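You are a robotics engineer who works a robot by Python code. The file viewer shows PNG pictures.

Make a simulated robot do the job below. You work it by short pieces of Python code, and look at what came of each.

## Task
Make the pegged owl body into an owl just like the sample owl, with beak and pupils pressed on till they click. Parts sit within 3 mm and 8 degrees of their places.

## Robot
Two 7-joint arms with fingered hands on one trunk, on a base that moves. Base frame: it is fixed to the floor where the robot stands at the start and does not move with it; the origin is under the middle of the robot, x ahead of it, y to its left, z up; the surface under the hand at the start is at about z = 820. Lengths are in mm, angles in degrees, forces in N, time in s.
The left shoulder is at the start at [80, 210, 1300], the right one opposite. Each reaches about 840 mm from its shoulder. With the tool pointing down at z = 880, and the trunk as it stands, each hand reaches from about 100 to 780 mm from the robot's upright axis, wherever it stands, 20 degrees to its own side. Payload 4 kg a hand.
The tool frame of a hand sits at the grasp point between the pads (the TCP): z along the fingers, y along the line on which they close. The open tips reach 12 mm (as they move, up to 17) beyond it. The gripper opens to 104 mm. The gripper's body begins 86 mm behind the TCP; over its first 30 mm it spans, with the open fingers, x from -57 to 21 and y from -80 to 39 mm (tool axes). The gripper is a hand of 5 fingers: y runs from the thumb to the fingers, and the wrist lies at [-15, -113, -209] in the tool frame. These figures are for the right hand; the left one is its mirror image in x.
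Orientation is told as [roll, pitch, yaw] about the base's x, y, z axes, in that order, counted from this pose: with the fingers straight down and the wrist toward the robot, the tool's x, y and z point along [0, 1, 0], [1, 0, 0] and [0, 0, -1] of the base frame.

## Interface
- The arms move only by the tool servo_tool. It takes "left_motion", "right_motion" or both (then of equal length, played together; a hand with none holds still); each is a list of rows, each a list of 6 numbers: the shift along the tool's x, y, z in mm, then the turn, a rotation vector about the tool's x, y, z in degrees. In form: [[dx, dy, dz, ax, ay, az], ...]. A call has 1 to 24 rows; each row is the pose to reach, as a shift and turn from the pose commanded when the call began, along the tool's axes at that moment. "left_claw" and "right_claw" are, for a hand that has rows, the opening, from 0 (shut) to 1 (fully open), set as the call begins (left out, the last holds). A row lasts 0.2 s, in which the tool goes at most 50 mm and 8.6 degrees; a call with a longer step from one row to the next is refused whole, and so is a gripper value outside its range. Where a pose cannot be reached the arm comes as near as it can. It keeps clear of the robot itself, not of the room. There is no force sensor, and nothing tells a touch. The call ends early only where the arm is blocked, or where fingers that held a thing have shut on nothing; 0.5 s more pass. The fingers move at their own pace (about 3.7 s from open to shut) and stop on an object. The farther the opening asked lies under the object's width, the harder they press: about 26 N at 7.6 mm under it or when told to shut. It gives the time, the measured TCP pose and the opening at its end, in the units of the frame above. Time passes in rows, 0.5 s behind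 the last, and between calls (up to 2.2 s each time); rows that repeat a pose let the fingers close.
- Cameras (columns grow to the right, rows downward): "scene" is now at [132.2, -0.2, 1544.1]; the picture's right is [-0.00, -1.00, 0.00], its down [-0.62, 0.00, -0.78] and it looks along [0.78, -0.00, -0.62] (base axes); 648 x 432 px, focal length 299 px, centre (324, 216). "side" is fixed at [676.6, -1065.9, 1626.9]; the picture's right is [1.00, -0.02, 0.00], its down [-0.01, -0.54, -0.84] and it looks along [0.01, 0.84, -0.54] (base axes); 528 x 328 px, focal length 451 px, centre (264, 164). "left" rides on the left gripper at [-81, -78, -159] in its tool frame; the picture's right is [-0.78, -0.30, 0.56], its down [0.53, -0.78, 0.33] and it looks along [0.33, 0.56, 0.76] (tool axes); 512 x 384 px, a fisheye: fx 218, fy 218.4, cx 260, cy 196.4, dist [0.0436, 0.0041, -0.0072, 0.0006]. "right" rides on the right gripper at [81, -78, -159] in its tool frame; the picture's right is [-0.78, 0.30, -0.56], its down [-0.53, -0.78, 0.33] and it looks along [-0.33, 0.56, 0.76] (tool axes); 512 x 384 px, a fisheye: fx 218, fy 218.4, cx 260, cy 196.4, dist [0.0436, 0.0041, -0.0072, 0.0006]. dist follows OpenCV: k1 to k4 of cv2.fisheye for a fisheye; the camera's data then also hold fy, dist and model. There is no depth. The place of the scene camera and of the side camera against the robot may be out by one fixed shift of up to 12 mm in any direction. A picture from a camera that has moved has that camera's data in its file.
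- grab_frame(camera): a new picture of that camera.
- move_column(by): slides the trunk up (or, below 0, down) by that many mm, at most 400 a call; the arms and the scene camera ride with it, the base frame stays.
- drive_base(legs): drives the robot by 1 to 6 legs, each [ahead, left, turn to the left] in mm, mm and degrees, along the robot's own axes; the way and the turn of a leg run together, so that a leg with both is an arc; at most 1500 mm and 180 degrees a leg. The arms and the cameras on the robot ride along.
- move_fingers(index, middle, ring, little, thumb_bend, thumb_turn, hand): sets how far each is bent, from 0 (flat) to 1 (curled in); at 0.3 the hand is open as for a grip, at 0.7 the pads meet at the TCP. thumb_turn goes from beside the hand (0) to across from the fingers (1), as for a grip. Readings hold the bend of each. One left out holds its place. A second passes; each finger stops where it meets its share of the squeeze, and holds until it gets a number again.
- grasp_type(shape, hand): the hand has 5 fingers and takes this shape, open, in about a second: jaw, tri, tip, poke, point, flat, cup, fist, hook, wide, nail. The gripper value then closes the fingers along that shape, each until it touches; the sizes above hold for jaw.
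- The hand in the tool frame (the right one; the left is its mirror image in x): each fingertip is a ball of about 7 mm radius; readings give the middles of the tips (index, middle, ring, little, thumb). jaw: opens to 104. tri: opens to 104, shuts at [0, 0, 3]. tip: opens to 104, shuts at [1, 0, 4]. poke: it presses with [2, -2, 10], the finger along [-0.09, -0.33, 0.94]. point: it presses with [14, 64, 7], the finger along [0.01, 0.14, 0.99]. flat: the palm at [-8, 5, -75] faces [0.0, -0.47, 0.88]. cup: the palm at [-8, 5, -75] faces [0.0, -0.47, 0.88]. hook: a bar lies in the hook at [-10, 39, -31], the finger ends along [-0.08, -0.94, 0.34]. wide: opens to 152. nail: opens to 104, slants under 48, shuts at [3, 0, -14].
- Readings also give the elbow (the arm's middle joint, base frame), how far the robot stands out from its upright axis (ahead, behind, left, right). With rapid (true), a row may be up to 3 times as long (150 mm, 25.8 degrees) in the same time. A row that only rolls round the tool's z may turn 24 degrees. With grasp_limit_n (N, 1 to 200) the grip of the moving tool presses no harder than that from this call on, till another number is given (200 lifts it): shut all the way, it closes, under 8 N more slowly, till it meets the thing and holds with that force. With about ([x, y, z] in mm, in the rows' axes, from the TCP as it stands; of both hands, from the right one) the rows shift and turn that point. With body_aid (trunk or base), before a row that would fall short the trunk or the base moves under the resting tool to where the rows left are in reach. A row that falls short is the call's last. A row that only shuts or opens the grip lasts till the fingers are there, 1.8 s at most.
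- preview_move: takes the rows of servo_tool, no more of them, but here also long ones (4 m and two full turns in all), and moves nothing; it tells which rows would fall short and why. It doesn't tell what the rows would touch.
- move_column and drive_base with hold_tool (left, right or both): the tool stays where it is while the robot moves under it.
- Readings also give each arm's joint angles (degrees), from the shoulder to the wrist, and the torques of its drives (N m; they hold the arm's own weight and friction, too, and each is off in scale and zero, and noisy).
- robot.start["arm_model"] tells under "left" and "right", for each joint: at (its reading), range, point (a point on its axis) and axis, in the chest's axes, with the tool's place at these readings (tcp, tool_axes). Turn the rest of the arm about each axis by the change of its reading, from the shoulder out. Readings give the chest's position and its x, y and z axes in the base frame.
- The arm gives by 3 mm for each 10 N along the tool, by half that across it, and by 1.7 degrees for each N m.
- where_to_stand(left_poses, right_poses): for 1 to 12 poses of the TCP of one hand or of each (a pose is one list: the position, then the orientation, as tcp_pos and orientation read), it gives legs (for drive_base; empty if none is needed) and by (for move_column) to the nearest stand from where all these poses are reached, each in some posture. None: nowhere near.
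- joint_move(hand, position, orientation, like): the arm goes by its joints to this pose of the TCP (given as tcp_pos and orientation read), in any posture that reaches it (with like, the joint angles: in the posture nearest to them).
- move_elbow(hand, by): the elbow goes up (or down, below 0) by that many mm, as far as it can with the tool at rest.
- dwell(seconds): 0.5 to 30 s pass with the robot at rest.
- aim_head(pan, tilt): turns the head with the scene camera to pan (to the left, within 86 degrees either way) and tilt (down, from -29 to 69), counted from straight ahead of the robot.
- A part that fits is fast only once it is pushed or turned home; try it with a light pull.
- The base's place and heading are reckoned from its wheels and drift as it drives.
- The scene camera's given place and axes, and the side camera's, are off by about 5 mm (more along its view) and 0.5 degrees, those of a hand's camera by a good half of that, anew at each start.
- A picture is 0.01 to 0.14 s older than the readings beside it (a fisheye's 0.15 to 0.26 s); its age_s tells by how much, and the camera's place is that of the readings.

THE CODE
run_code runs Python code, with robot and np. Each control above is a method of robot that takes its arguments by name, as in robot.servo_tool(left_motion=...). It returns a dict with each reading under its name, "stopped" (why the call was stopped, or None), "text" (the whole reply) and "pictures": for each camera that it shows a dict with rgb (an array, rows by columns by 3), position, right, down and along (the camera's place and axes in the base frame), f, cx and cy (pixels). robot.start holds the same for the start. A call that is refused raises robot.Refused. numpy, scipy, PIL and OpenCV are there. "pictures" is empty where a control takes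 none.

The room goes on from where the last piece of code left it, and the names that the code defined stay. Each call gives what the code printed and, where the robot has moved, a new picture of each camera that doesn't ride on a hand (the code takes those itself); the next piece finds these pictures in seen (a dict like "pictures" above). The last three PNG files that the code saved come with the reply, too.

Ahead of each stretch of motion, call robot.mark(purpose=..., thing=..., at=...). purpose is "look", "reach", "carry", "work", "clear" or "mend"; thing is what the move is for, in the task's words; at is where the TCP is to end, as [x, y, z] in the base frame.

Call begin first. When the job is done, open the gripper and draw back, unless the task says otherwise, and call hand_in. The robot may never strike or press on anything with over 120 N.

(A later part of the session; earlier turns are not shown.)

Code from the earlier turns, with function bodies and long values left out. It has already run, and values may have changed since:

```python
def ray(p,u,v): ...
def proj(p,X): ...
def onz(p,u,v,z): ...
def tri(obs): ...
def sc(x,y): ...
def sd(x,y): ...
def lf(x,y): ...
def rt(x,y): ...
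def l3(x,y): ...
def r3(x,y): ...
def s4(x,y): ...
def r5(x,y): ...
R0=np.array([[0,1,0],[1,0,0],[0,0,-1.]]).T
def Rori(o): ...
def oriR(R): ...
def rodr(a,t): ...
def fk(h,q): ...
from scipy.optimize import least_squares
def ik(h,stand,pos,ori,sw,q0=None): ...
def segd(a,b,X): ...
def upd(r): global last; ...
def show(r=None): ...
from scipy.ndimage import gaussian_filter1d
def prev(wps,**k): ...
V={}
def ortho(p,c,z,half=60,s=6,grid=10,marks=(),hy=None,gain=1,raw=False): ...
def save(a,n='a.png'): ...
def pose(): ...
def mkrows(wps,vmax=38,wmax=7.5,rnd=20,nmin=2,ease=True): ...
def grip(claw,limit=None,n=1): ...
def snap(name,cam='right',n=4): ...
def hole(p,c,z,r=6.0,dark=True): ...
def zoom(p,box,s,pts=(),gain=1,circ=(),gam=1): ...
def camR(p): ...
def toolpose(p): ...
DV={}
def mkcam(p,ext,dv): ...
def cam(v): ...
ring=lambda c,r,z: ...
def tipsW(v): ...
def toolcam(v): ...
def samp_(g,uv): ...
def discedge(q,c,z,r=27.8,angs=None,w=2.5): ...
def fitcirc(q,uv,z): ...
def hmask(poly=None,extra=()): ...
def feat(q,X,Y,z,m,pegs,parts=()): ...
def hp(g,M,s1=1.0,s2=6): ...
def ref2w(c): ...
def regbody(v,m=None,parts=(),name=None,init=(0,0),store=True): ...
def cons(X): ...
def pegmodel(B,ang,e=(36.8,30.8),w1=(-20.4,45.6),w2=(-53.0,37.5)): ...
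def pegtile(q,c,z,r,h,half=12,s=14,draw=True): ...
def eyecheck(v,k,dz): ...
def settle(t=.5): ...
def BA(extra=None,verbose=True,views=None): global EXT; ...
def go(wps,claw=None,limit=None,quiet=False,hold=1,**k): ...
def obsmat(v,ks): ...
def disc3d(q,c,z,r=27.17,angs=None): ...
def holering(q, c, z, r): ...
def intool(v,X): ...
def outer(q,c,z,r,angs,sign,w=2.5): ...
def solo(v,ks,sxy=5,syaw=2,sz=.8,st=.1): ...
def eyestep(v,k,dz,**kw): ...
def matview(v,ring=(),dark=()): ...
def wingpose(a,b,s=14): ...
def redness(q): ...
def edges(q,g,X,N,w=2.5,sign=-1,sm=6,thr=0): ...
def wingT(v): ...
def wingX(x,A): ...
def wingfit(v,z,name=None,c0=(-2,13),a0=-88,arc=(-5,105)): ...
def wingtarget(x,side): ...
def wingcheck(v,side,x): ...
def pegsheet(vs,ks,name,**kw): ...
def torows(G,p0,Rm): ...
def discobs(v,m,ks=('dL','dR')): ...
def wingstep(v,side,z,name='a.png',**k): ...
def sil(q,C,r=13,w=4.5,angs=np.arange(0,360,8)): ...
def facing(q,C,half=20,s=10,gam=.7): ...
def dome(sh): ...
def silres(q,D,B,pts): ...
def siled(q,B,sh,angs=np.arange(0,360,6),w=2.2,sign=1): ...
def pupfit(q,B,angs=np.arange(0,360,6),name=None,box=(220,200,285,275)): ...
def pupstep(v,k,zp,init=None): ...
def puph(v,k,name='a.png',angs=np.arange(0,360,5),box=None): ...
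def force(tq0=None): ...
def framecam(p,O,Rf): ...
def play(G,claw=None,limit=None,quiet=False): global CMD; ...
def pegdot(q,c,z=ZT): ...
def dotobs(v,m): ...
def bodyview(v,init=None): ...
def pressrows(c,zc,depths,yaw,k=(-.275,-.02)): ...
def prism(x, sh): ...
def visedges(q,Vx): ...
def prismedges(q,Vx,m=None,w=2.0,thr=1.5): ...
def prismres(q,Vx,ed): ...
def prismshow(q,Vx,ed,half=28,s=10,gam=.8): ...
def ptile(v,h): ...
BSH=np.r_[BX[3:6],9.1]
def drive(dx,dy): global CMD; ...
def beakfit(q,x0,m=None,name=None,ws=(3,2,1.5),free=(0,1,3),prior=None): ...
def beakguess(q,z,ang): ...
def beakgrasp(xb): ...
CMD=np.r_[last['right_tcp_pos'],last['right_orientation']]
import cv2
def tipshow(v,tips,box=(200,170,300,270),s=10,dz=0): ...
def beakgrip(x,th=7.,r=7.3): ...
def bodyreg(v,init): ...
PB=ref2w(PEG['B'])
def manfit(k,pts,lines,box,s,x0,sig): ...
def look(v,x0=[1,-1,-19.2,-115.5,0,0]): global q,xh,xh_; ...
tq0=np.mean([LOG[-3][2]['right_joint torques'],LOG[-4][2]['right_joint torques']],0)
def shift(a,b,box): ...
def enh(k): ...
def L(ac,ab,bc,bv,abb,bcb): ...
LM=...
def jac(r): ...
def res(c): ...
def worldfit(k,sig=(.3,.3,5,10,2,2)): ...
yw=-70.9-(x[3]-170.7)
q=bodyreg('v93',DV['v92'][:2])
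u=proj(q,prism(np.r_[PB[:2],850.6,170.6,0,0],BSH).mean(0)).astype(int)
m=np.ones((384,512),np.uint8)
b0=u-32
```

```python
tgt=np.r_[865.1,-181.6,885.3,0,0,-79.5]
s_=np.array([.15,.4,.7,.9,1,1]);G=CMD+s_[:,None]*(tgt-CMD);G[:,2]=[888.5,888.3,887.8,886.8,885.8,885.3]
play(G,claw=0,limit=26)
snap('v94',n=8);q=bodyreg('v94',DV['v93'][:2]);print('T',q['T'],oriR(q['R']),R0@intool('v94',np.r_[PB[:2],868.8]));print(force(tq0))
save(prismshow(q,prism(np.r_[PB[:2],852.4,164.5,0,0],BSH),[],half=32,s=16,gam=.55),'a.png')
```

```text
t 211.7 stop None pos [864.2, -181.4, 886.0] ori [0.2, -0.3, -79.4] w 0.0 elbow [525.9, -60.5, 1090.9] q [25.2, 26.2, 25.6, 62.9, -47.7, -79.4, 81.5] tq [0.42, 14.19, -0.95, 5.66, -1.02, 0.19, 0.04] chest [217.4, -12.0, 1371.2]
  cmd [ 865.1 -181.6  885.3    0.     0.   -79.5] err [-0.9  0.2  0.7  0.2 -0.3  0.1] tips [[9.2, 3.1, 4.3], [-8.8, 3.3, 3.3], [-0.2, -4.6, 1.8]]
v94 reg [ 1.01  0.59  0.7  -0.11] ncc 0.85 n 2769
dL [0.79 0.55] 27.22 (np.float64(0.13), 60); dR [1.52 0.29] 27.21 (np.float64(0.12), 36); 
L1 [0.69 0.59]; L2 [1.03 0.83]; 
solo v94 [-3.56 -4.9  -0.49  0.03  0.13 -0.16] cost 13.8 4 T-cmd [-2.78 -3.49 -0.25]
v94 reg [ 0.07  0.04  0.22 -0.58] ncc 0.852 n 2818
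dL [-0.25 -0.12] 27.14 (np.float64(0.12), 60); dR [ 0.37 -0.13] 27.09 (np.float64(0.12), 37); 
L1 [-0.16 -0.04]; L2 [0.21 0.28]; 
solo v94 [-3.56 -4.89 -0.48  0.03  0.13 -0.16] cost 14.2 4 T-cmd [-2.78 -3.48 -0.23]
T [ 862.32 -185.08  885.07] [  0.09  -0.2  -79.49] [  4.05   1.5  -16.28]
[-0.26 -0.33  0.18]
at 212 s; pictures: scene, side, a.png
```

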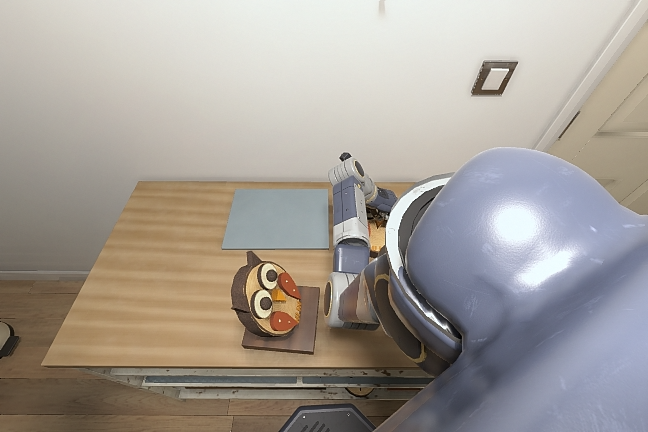

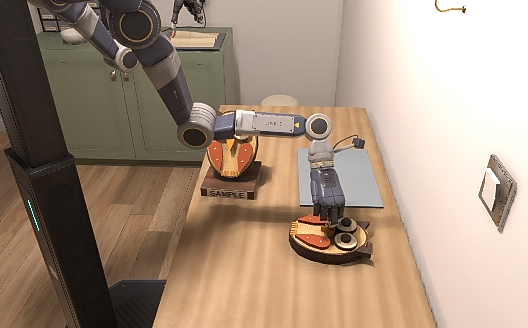

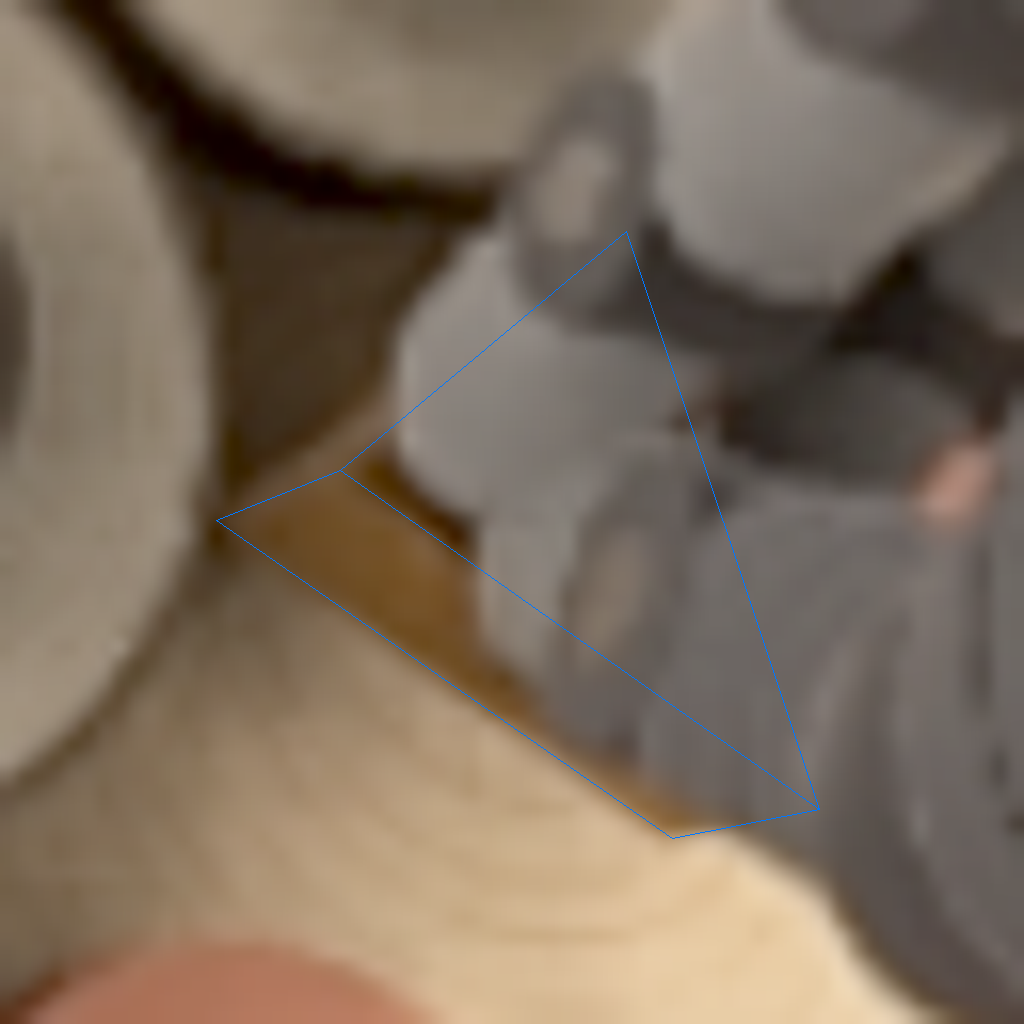

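```python
def bcedge(v,z=851.5,a0=165.,name='a.png',s0=.12,s1=.9):
    q=cam(v);a=q['rgb'].astype(float);ch=(a[...,0]-a[...,2])/(a[...,0]+a[...,2]+4);x=np.r_[PB[:2],z,a0,0,0]
    for w in (3.5,2,1.5):
        P=prism(x,BSH);s_=np.linspace(s0,s1,26);uv=proj(q,P[1]+s_[:,None]*(P[2]-P[1]));d=uv[-1]-uv[0];n=np.array([-d[1],d[0]])/np.linalg.norm(d)
        tt=np.arange(-w,w+.01,.05);U=uv[:,None]+tt[None,:,None]*n
        k1=np.gradient(gaussian_filter1d(samp_(a[...,2]**.5,U),6,axis=1),axis=1).argmax(1)
        pts=U[np.arange(len(U)),k1];X=np.array([onz(q,*p,z)[:2] for p in pts])-PB[:2]
        s=least_squares(lambda y:X@[np.cos(np.radians(y[0]-69.56)),np.sin(np.radians(y[0]-69.56))]-y[1],[x[3],9.1],loss='cauchy',f_scale=.2);x[3]=s.x[0]
    print(v,'direction',s.x[0].round(1),'edge from peg',s.x[1].round(2),'med',np.median(np.abs(s.fun)).round(2))
    save(prismshow(q,prism(x,BSH),[(0,0,p) for p in pts],half=32,s=16,gam=.55),name);return s.x[0]
bcedge('v94',852.4,164.5,'b.png')
robot.mark(purpose='work',thing='beak',at=[864.,-181.6,881.])
play([[865.1,-181.6,883.6,0,0,-79.5],[864.9,-181.6,881.8,0,0,-79.5],[864.5,-181.5,880.2,0,0,-79.5],[864.3,-181.5,879.8,0,0,-78.3],[864.15,-181.6,879.8,0,0,-76.5],[864.0,-181.7,879.8,0,0,-74.7],[863.95,-181.75,879.8,0,0,-73.6]])
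snap('v95',n=8);q=bodyreg('v95',DV['v94'][:2]);print('T',q['T'],oriR(q['R']),R0@intool('v95',np.r_[PB[:2],868.8]));print(force(tq0))
bcedge('v95',851.5,169)
```

```text
v94 direction 163.7 edge from peg 9.04 med 0.11
t 213.4 stop None pos [863.9, -181.3, 882.8] ori [0.4, -0.2, -73.5] w 0.0 elbow [513.4, -61.8, 1086.1] q [25.2, 23.5, 25.1, 65.6, -45.6, -76.0, 76.7] tq [0.15, 11.45, -0.78, 4.47, -0.52, 0.07, -0.01] chest [216.8, -13.1, 1369.8]
  cmd [ 863.95 -181.75  879.8     0.      0.    -73.6 ] err [-0.05  0.45  3.    0.4  -0.2   0.1 ] tips [[9.2, 3.1, 4.3], [-8.7, 1.7, 4.4], [-0.4, -7.2, 2.7]]
v95 reg [-0.83  0.68 -0.39  0.47] ncc 0.817 n 2917
dL [-1.98  0.92] 27.18 (np.float64(0.11), 60); dR [0.03 0.63] 27.1 (np.float64(0.16), 34); 
L1 [-2.26 -0.05]; L2 [-1.84 -0.71]; 
solo v95 [-2.3  -4.98  0.07  0.07  0.14 -1.29] cost 15.1 4 T-cmd [-2.93 -3.65  2.01]
v95 reg [-0.05  0.11  0.25 -0.21] ncc 0.83 n 2868
dL [-0.3  -0.16] 27.19 (np.float64(0.11), 60); dR [ 0.45 -0.08] 27.0 (np.float64(0.14), 35); 
L1 [-0.09  0.09]; L2 [0.19 0.17]; 
solo v95 [-2.32 -4.97  0.11  0.05  0.14 -1.32] cost 16.5 4 T-cmd [-2.95 -3.64  2.05]
T [ 861.   -185.39  881.85] [  0.31  -0.1  -74.82] [  4.24   2.46 -13.07]
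[-0.31  0.13 -3.84]
v95 direction 164.4 edge from peg 9.56 med 0.09
at 213 s; pictures: scene, side, b.png, a.png
```

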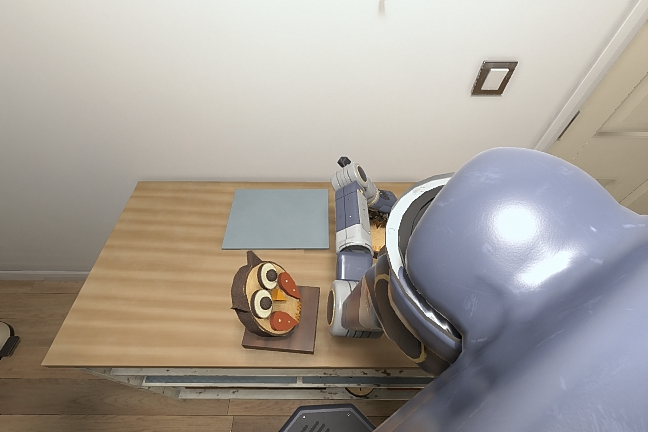

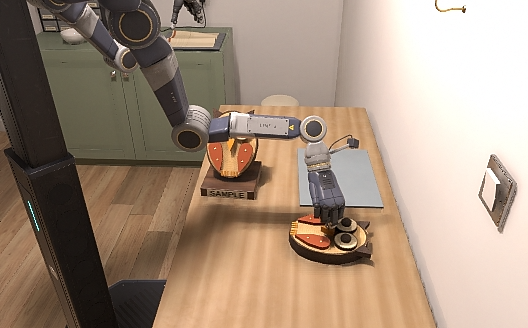

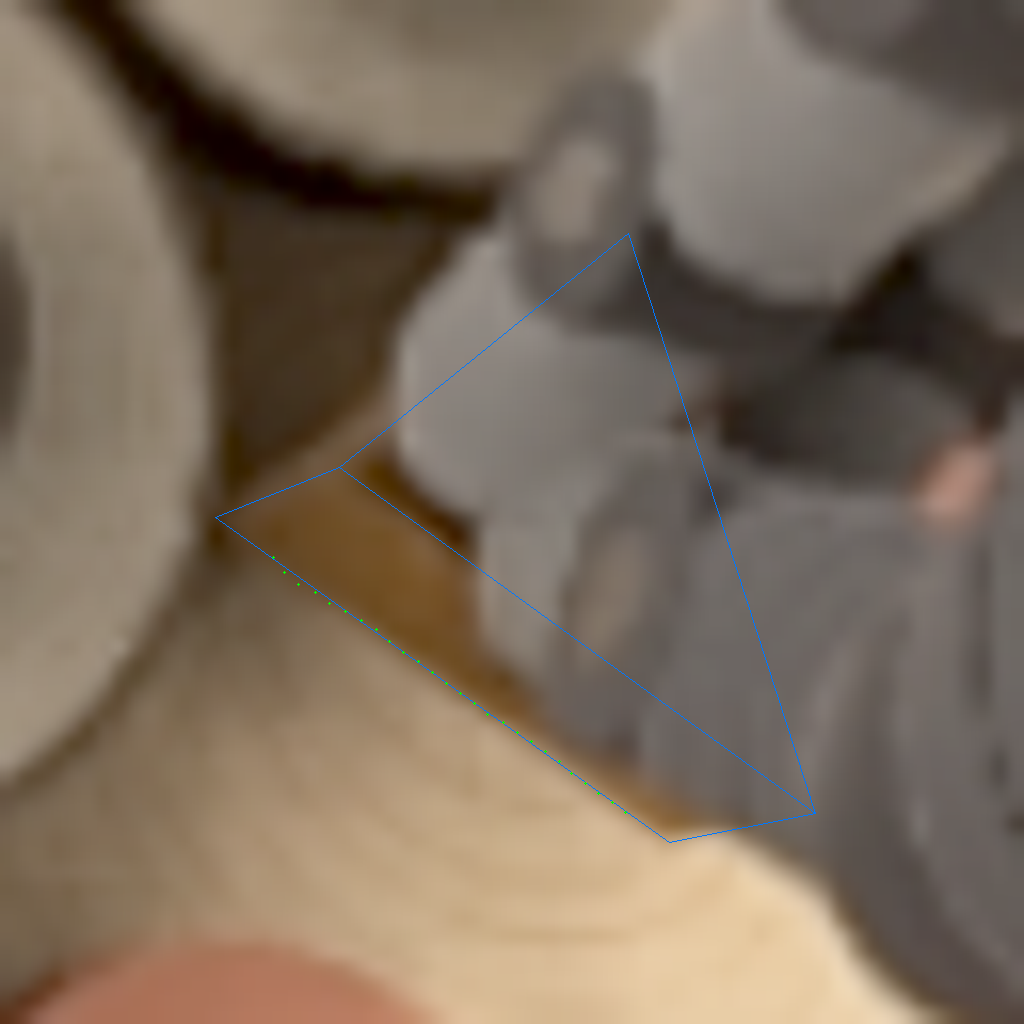

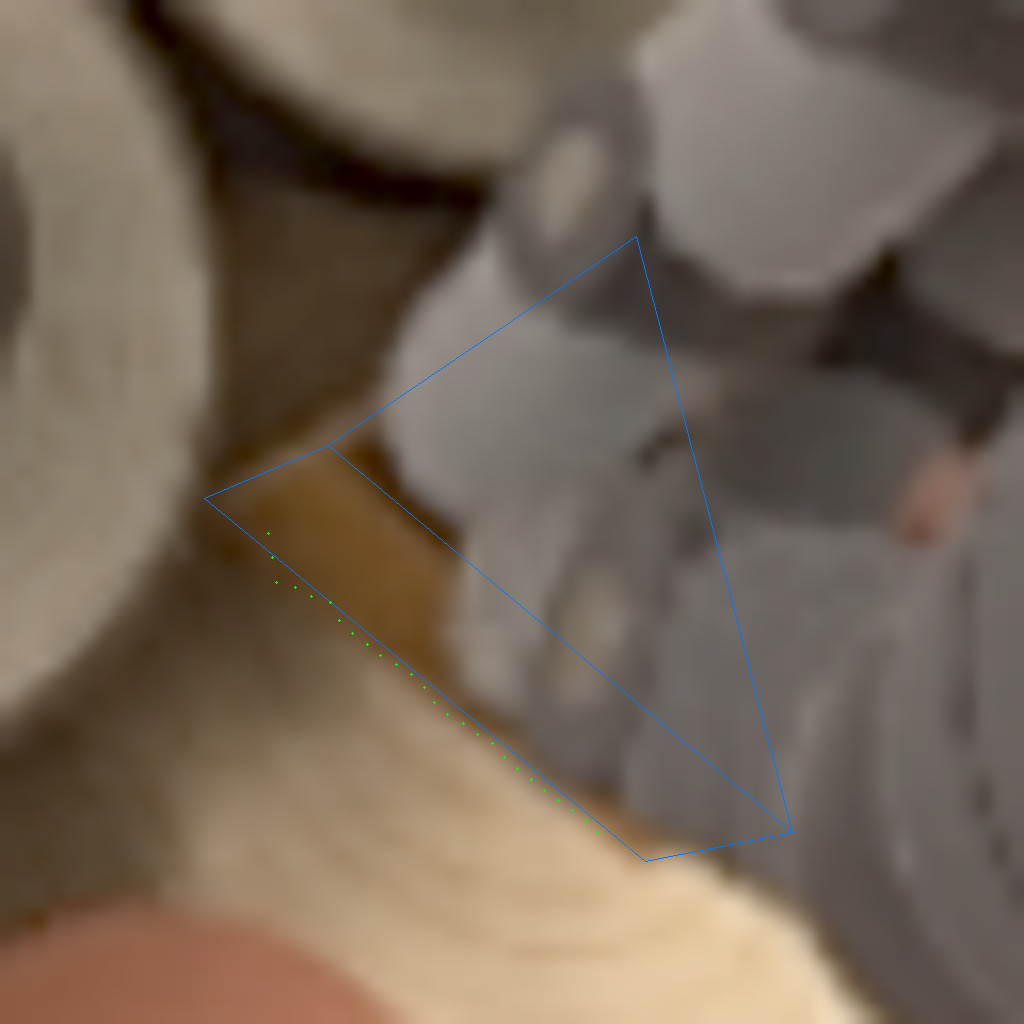

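```python
snap('v96',n=8);q=bodyreg('v96',DV['v95'][:2]);print('T',q['T'],oriR(q['R']),R0@intool('v96',np.r_[PB[:2],868.8]),V['v96']['age_s'])
bcedge('v96',850.6,165)
print(shift('v95','v96',(160,190,230,260)),shift('v95','v96',(60,60,160,160)))
snap('sd96','side',12)
for b in [(355,215,375,232),(355,243,375,262),(287,218,300,245)]: print(shift('sd85','sd96',b))
```

```text
v96 reg [-0.17  0.76  0.15  1.46] ncc 0.832 n 2892
dL [-0.74  0.84] 27.18 (np.float64(0.11), 60); dR [1.31 0.56] 27.08 (np.float64(0.17), 34); 
L1 [-1.03 -0.13]; L2 [-0.61 -0.79]; 
solo v96 [-2.31 -4.98  0.06  0.07  0.14 -1.3 ] cost 15.8 4 T-cmd [-2.94 -3.65  2.  ]
v96 reg [-0.05  0.11  0.24 -0.22] ncc 0.831 n 2868
dL [-0.31 -0.17] 27.19 (np.float64(0.12), 60); dR [ 0.47 -0.08] 26.98 (np.float64(0.13), 35); 
L1 [-0.09  0.09]; L2 [0.19 0.18]; 
solo v96 [-2.33 -4.97  0.08  0.05  0.14 -1.33] cost 17.6 4 T-cmd [-2.96 -3.65  2.03]
T [ 860.99 -185.4   881.83] [  0.3   -0.1  -74.83] [  4.24   2.48 -13.05] 0.213
v96 direction 164.9 edge from peg 9.27 med 0.12
[0. 0. 0.] [-0.  0.  0.]
[ 0.16 -0.01 -0.01]
[ 0.33 -0.03 -0.03]
[ 0.13  0.01 -0.  ]
at 213 s; pictures: a.png
```

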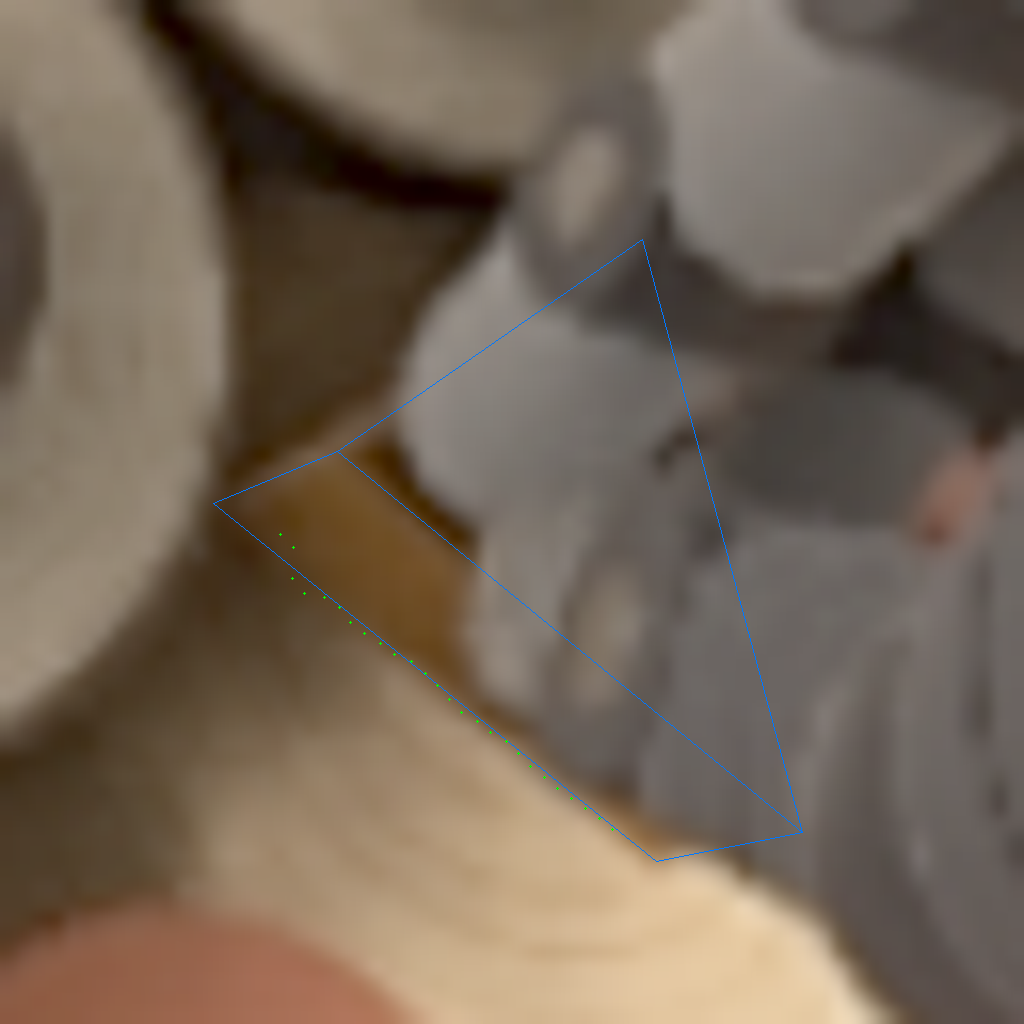

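```python
play([[864.3,-181.8,880.8,0,0,-73.0],[864.6,-181.9,881.6,0,0,-72.0],[864.7,-182.0,881.6,0,0,-71.3],[864.7,-182.0,881.6,0,0,-71.3]])
snap('v97',n=8);q=bodyreg('v97',DV['v96'][:2]);print('T',q['T'],oriR(q['R']),R0@intool('v97',np.r_[PB[:2],868.8]));print(force(tq0))
bcedge('v97',851.2,168)
```

```text
t 214.6 stop None pos [864.4, -183.6, 883.9] ori [0.2, -0.2, -71.2] w 0.0 elbow [511.5, -61.1, 1088.1] q [25.4, 22.9, 24.9, 66.6, -44.9, -75.1, 74.2] tq [0.51, 13.29, -0.78, 5.71, -0.99, 0.29, 0.05] chest [216.5, -14.3, 1370.2]
  cmd [ 864.7 -182.   881.6    0.     0.   -71.3] err [-0.3 -1.6  2.3  0.2 -0.2  0.1] tips [[9.2, 3.1, 4.3], [-9.1, 3.3, 4.2], [0.1, -5.8, 2.3]]
v97 reg [ 0.58 -0.56  0.49 -0.06] ncc 0.846 n 2977
dL [ 0.41 -0.72] 27.16 (np.float64(0.1), 60); dR [ 1.24 -0.65] 27.05 (np.float64(0.1), 32); 
L1 [ 0.26 -0.76]; L2 [ 0.78 -0.49]; 
solo v97 [-2.97 -4.33 -0.04  0.01  0.14 -0.25] cost 17.2 4 T-cmd [-2.78 -3.68  1.  ]
v97 reg [-0.32  0.18  0.52  0.24] ncc 0.844 n 2952
dL [-0.2  -0.19] 27.13 (np.float64(0.12), 60); dR [ 0.41 -0.  ] 27.0 (np.float64(0.11), 32); 
L1 [-0.24 -0.07]; L2 [0.22 0.32]; 
solo v97 [-2.97 -4.33 -0.01  0.    0.14 -0.26] cost 17.6 4 T-cmd [-2.78 -3.68  1.03]
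T [ 861.92 -185.68  882.63] [  0.1   -0.15 -71.47] [  3.8    1.48 -13.84]
[ 0.3  -0.78 -0.77]
v97 direction 163.4 edge from peg 9.33 med 0.14
at 215 s; pictures: scene, side, a.png
```

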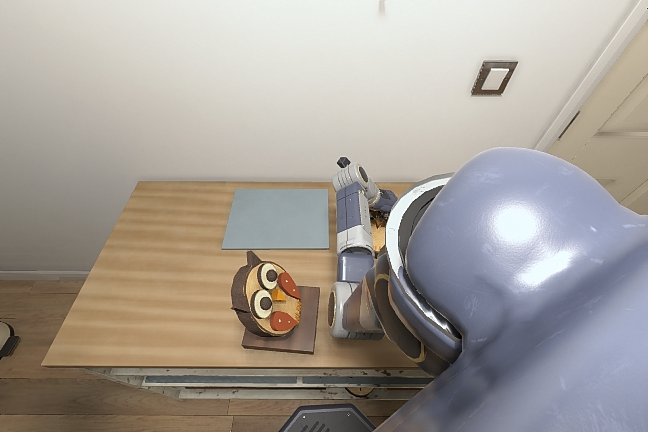

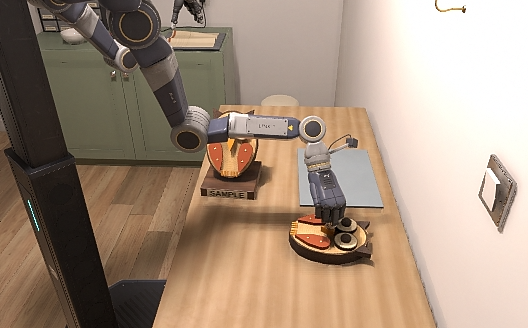

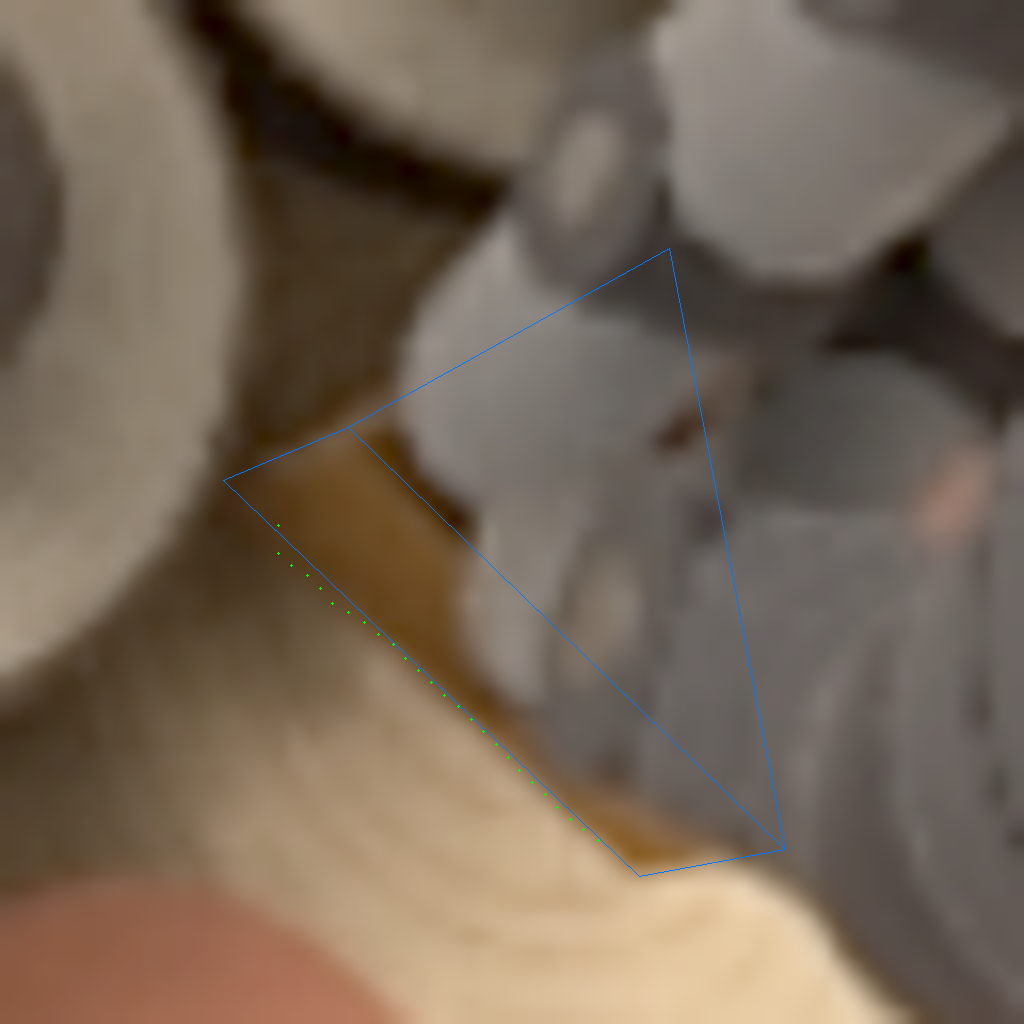

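```python
def at(back,z,yaw=-78.9,left=0.):
    e=lambda a:np.array([np.cos(np.radians(a)),np.sin(np.radians(a))]);return np.r_[PB[:2]-back*e(-79)-left*e(11)+[2.7,3.65],z,0,0,yaw]
robot.mark(purpose='mend',thing='beak',at=[float(a) for a in at(16.5,874.5)[:3]])
play([at(4,884.5,-71.5,1.2),at(8,886,-73.5,1),at(15,885.5,-76.5,.5),at(21,883,-78.5),at(22.8,878.5),at(22,875.2),at(20.3,874.2),at(18.8,874),at(17.6,874),at(16.8,874),at(16.8,874)])
snap('v98',n=8);q=bodyreg('v98',DV['v97'][:2]);print('T',q['T'],oriR(q['R']),R0@intool('v98',np.r_[PB[:2],867]));print(force(tq0))
for n,b in dict(index=(238,226,250,242),middle=(260,226,274,240),thumb=(242,243,256,256)).items(): print(n,shift('v94','v98',b),shift('v97','v98',b))
save(prismshow(q,prism(np.r_[PB[:2],851.5,170.6,0,0],BSH),[],half=32,s=16,gam=.55),'a.png')
```

```text
t 217.0 stop None pos [863.8, -166.8, 876.5] ori [0.1, -0.2, -78.7] w 0.0 elbow [523.1, -52.5, 1094.9] q [23.9, 26.0, 25.1, 61.1, -47.8, -79.0, 83.8] tq [2.59, 13.19, -0.1, 4.71, -1.76, 0.08, 0.02] chest [216.7, -12.5, 1369.3]
  cmd [ 864.06 -168.7   874.      0.      0.    -78.9 ] err [-0.26  1.9   2.5   0.1  -0.2   0.2 ] tips [[9.2, 3.1, 4.3], [-9.3, 0.0, 3.5], [-0.1, -6.0, 3.1]]
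v98 reg [ 0.39 -1.31 -0.27 -2.87] ncc 0.876 n 2462
dL [-1.31 -0.65] 27.43 (np.float64(0.1), 54); dR [-0.37 -1.06] 27.22 (np.float64(0.15), 33); 

solo v98 [-1.8  -3.17 -0.44  0.02  0.   -0.92] cost 0.8 2 T-cmd [-2.42 -0.85  2.48]
v98 reg [ 1.6  -0.45 -0.85 -3.74] ncc 0.84 n 2447
dL [-0.    0.04] 27.34 (np.float64(0.12), 53); dR [-0.03 -0.09] 27.17 (np.float64(0.13), 33); 

solo v98 [-1.8  -3.21 -0.5   0.02  0.   -0.89] cost 0.8 2 T-cmd [-2.42 -0.9   2.43]
T [ 861.63 -169.59  876.43] [  0.07  -0.21 -79.63] [19.42 -0.6  -9.5 ]
[ 0.3  -5.05 -2.54]
index [ 0.47 -0.67  0.09] [-0.04  0.06  0.03]
middle [ 0.65  1.04 -0.08] [ 0.3   0.62 -0.01]
thumb [12.72  7.45  0.05] [-0.22  0.56  0.12]
at 217 s; pictures: scene, side, a.png
```

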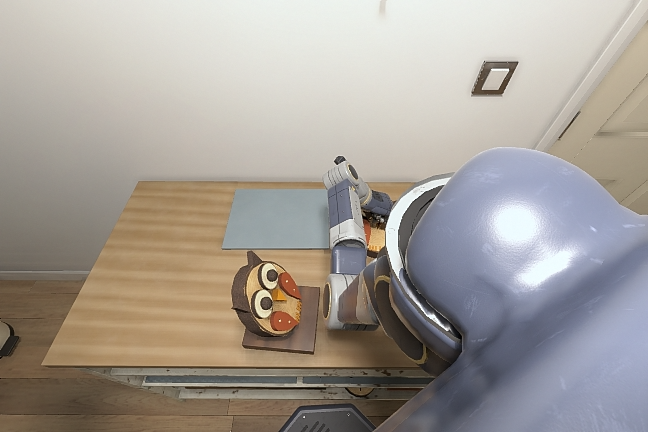

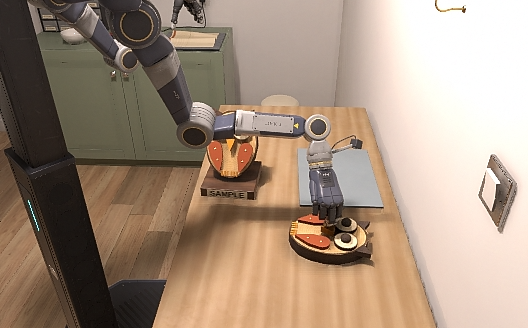

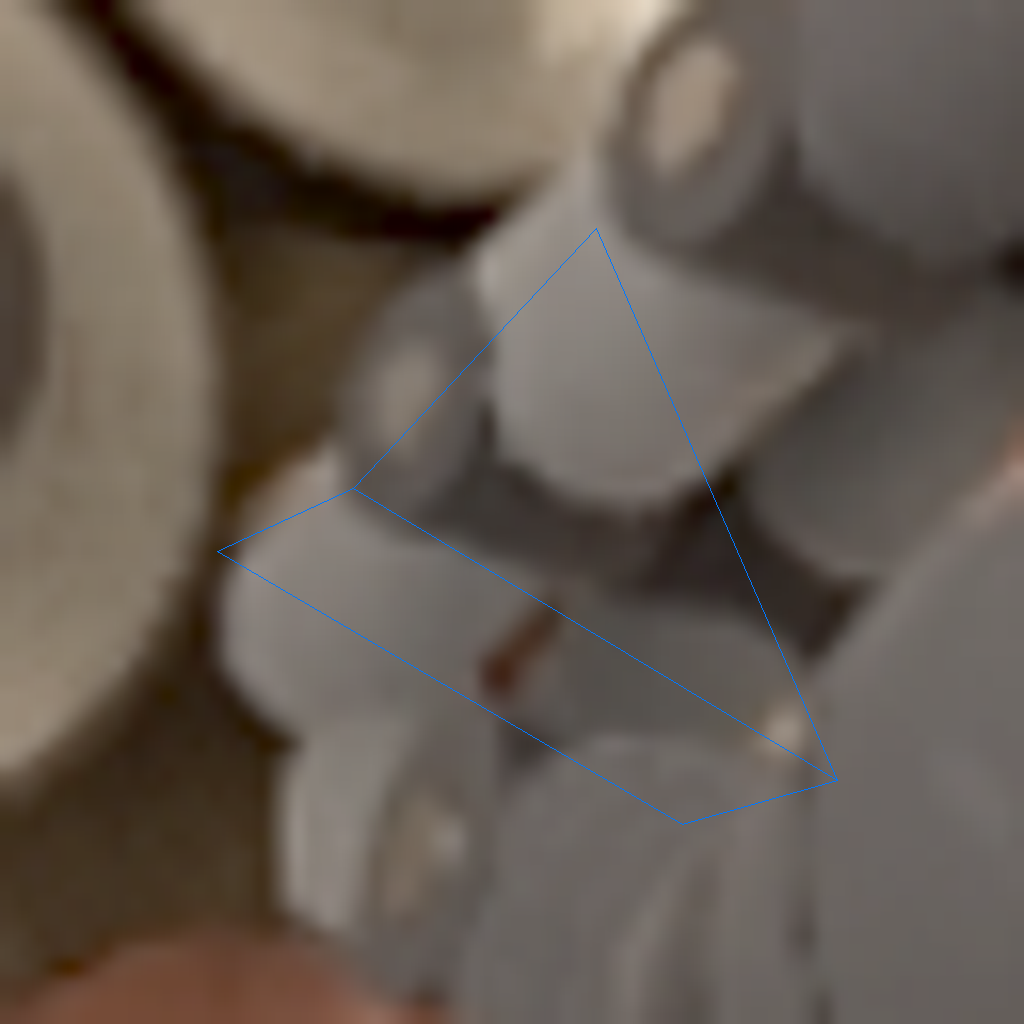

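```python
snap('sd98','side',12)
save(np.hstack([zoom(V[k],(305,205,355,255),14,gam=.7) for k in ('sd96','sd98')]),'b.png')
play([at(19.5,875),at(21.5,877.5),at(21,882.5),at(16,886.3,-78),at(9,887,-76.8,.8),at(5,886.5,-76,1.2),at(4.2,886,-76,1.2),at(4.2,885.6,-76,1.2)])
snap('v99',n=8);q=bodyreg('v99',DV['v97'][:2]);print('T',q['T'],oriR(q['R']),R0@intool('v99',np.r_[PB[:2],868]));print(force(tq0))
bcedge('v99',851.5,168)
```

```text
t 218.8 stop None pos [864.8, -180.3, 886.5] ori [0.3, -0.2, -76.2] w 0.0 elbow [516.2, -60.3, 1088.5] q [25.2, 24.6, 25.3, 64.9, -46.5, -77.8, 78.6] tq [0.51, 13.47, -0.86, 5.68, -1.02, 0.31, 0.07] chest [216.9, -13.5, 1369.7]
  cmd [ 865.28 -181.3   885.6     0.      0.    -76.  ] err [-0.48  1.    0.9   0.3  -0.2  -0.2 ] tips [[9.2, 3.1, 4.3], [-9.4, 2.0, 4.1], [-0.1, -6.0, 3.1]]
v99 reg [ 0.34 -0.88  0.8  -0.17] ncc 0.836 n 2920
dL [ 0.14 -1.13] 27.28 (np.float64(0.08), 60); dR [ 0.8  -1.27] 27.21 (np.float64(0.16), 35); 
L1 [ 0.18 -1.02]; L2 [ 0.34 -0.51]; 
solo v99 [-3.39 -3.59 -0.52  0.01  0.11 -0.  ] cost 16.0 4 T-cmd [-3.19 -3.49  0.26]
v99 reg [-0.02  0.11  0.36 -0.15] ncc 0.837 n 2887
dL [-0.28 -0.14] 27.19 (np.float64(0.09), 60); dR [ 0.4  -0.08] 27.11 (np.float64(0.14), 35); 
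L1 [-0.09 -0.14]; L2 [0.12 0.37]; 
solo v99 [-3.39 -3.59 -0.52  0.01  0.11  0.  ] cost 15.8 4 T-cmd [-3.19 -3.49  0.26]
T [ 862.1  -184.78  885.86] [  0.27  -0.19 -76.11] [  4.47   1.34 -17.89]
[ 0.37 -0.79 -0.66]
v99 direction 164.7 edge from peg 9.58 med 0.13
at 219 s; pictures: scene, side, b.png, a.png
```

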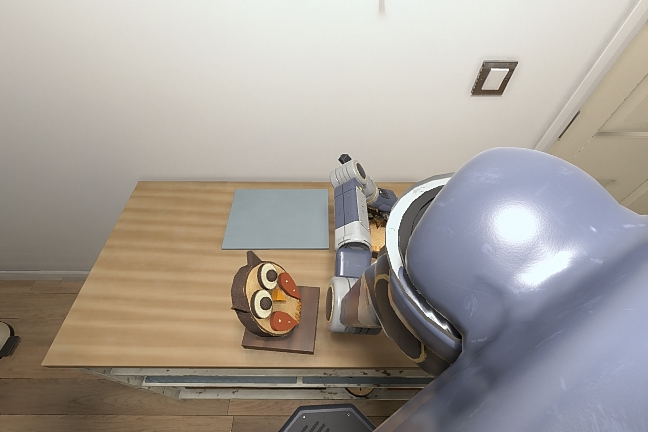

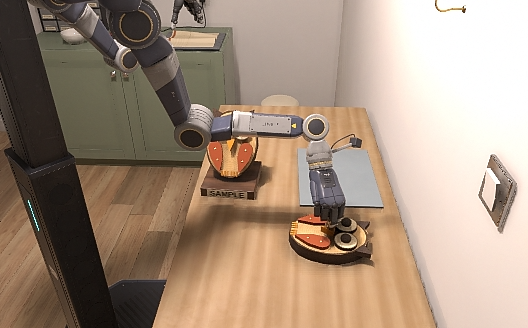

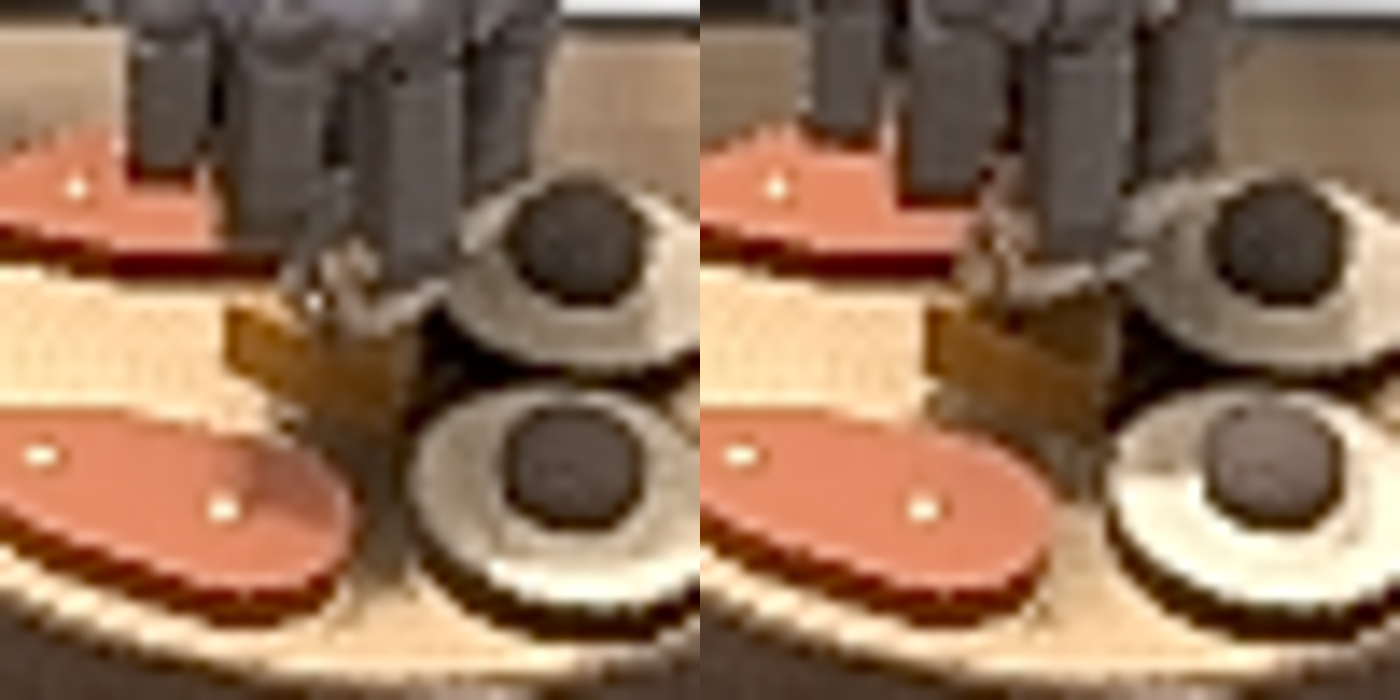

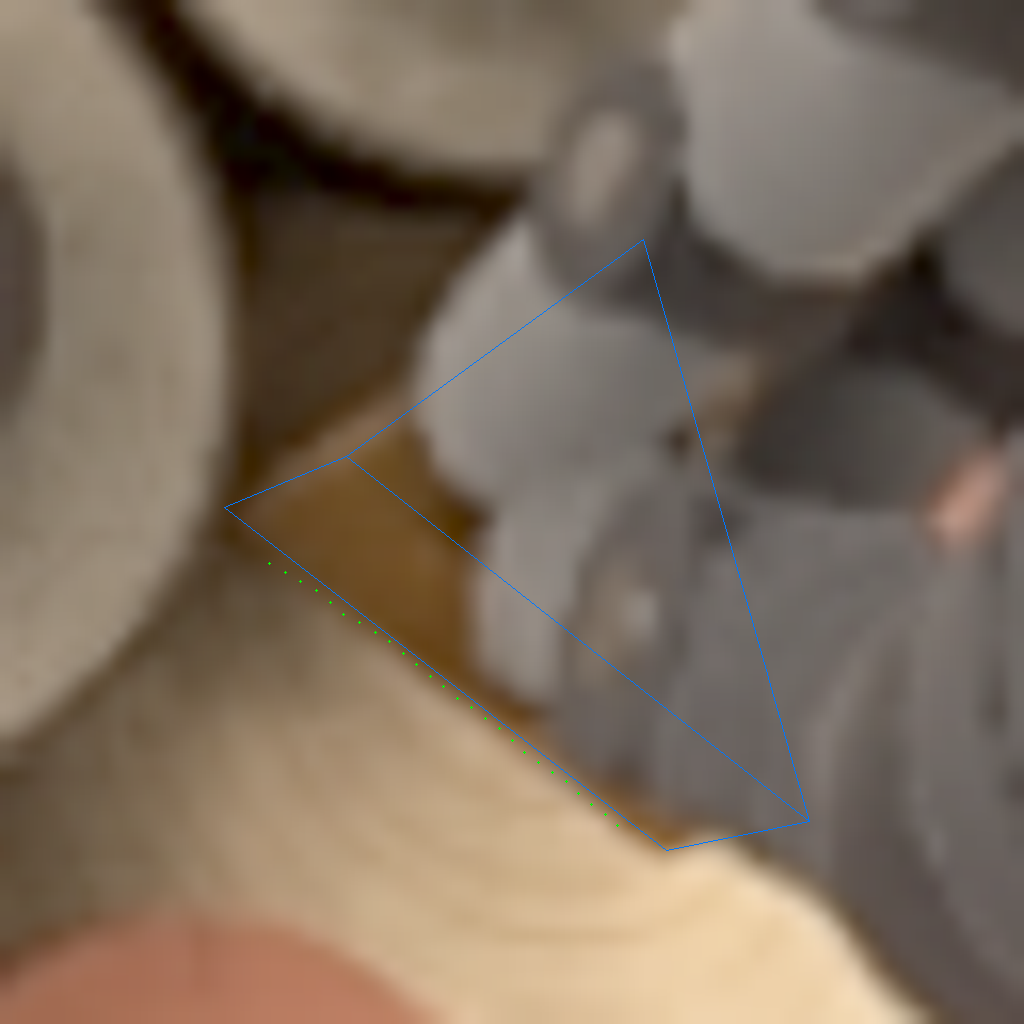

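```python
robot.mark(purpose='mend',thing='beak',at=[float(a) for a in at(20,874,left=11.5)[:3]])
play([at(7,886,-76.5,2.5),at(14,886,-77.8,5.5),at(21,884,-78.7,8.5),at(24,879.5,left=9.5),at(24,875.5,left=9.7),at(22.8,874,left=10.2),at(21.6,873.7,left=10.7),at(20.7,873.7,left=11.1),at(20.2,873.7,left=11.3),at(20.2,873.7,left=11.3)])
snap('v100',n=8);q=bodyreg('v100',DV['v99'][:2]);print('T',q['T'],oriR(q['R']),R0@intool('v100',np.r_[PB[:2],867]));print(force(tq0))
for n,b in dict(index=(238,226,250,242),middle=(260,226,274,240),thumb=(242,243,256,256)).items(): print(n,shift('v99','v100',b))
save(np.hstack([prismshow(q,prism(np.r_[PB[:2],850.5,a_,0,0],BSH),[],half=26,s=14,gam=.5) for a_ in (164.4,170.5)]),'a.png')
snap('sd100','side',12)
save(np.hstack([zoom(V[k],(305,205,355,255),14,gam=.7) for k in ('sd98','sd100')]),'b.png')
```

```text
t 220.9 stop None pos [852.0, -165.8, 876.6] ori [0.2, -0.2, -78.7] w 0.0 elbow [511.8, -56.7, 1086.3] q [22.5, 23.4, 25.2, 64.4, -46.7, -79.8, 83.9] tq [1.76, 11.86, -0.17, 4.92, -1.49, -0.03, 0.04] chest [216.1, -13.4, 1369.4]
  cmd [ 852.32 -167.52  873.7     0.      0.    -78.9 ] err [-0.32  1.72  2.9   0.2  -0.2   0.2 ] tips [[9.2, 3.1, 4.3], [-9.0, 0.7, 2.2], [0.6, -5.7, 3.5]]
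v100 reg [-1.35 -1.55 -0.36 -1.75] ncc 0.857 n 2808
dL [-2.3  -1.36] 27.13 (np.float64(0.1), 60); dR [-1.5  -1.27] 27.11 (np.float64(0.13), 41); 

solo v100 [-1.11 -1.14  0.72  0.01  0.   -0.72] cost 1.3 2 T-cmd [-2.68 -0.87  2.02]
v100 reg [ 0.61  0.17 -0.03 -1.71] ncc 0.839 n 2726
dL [-0.    0.02] 27.25 (np.float64(0.1), 60); dR [ 0.03 -0.01] 27.22 (np.float64(0.16), 41); 

solo v100 [-1.11 -1.12  0.73  0.01  0.   -0.74] cost 1.3 2 T-cmd [-2.68 -0.86  2.03]
T [ 849.64 -168.37  875.73] [  0.29  -0.23 -79.47] [22.82 10.89 -8.88]
[-0.5  -3.65 -2.28]
index [ 0.12 -0.09  0.17]
middle [ 0.14  0.26 -0.01]
thumb [0.49 0.7  0.36]
at 221 s; pictures: scene, side, a.png, b.png
```

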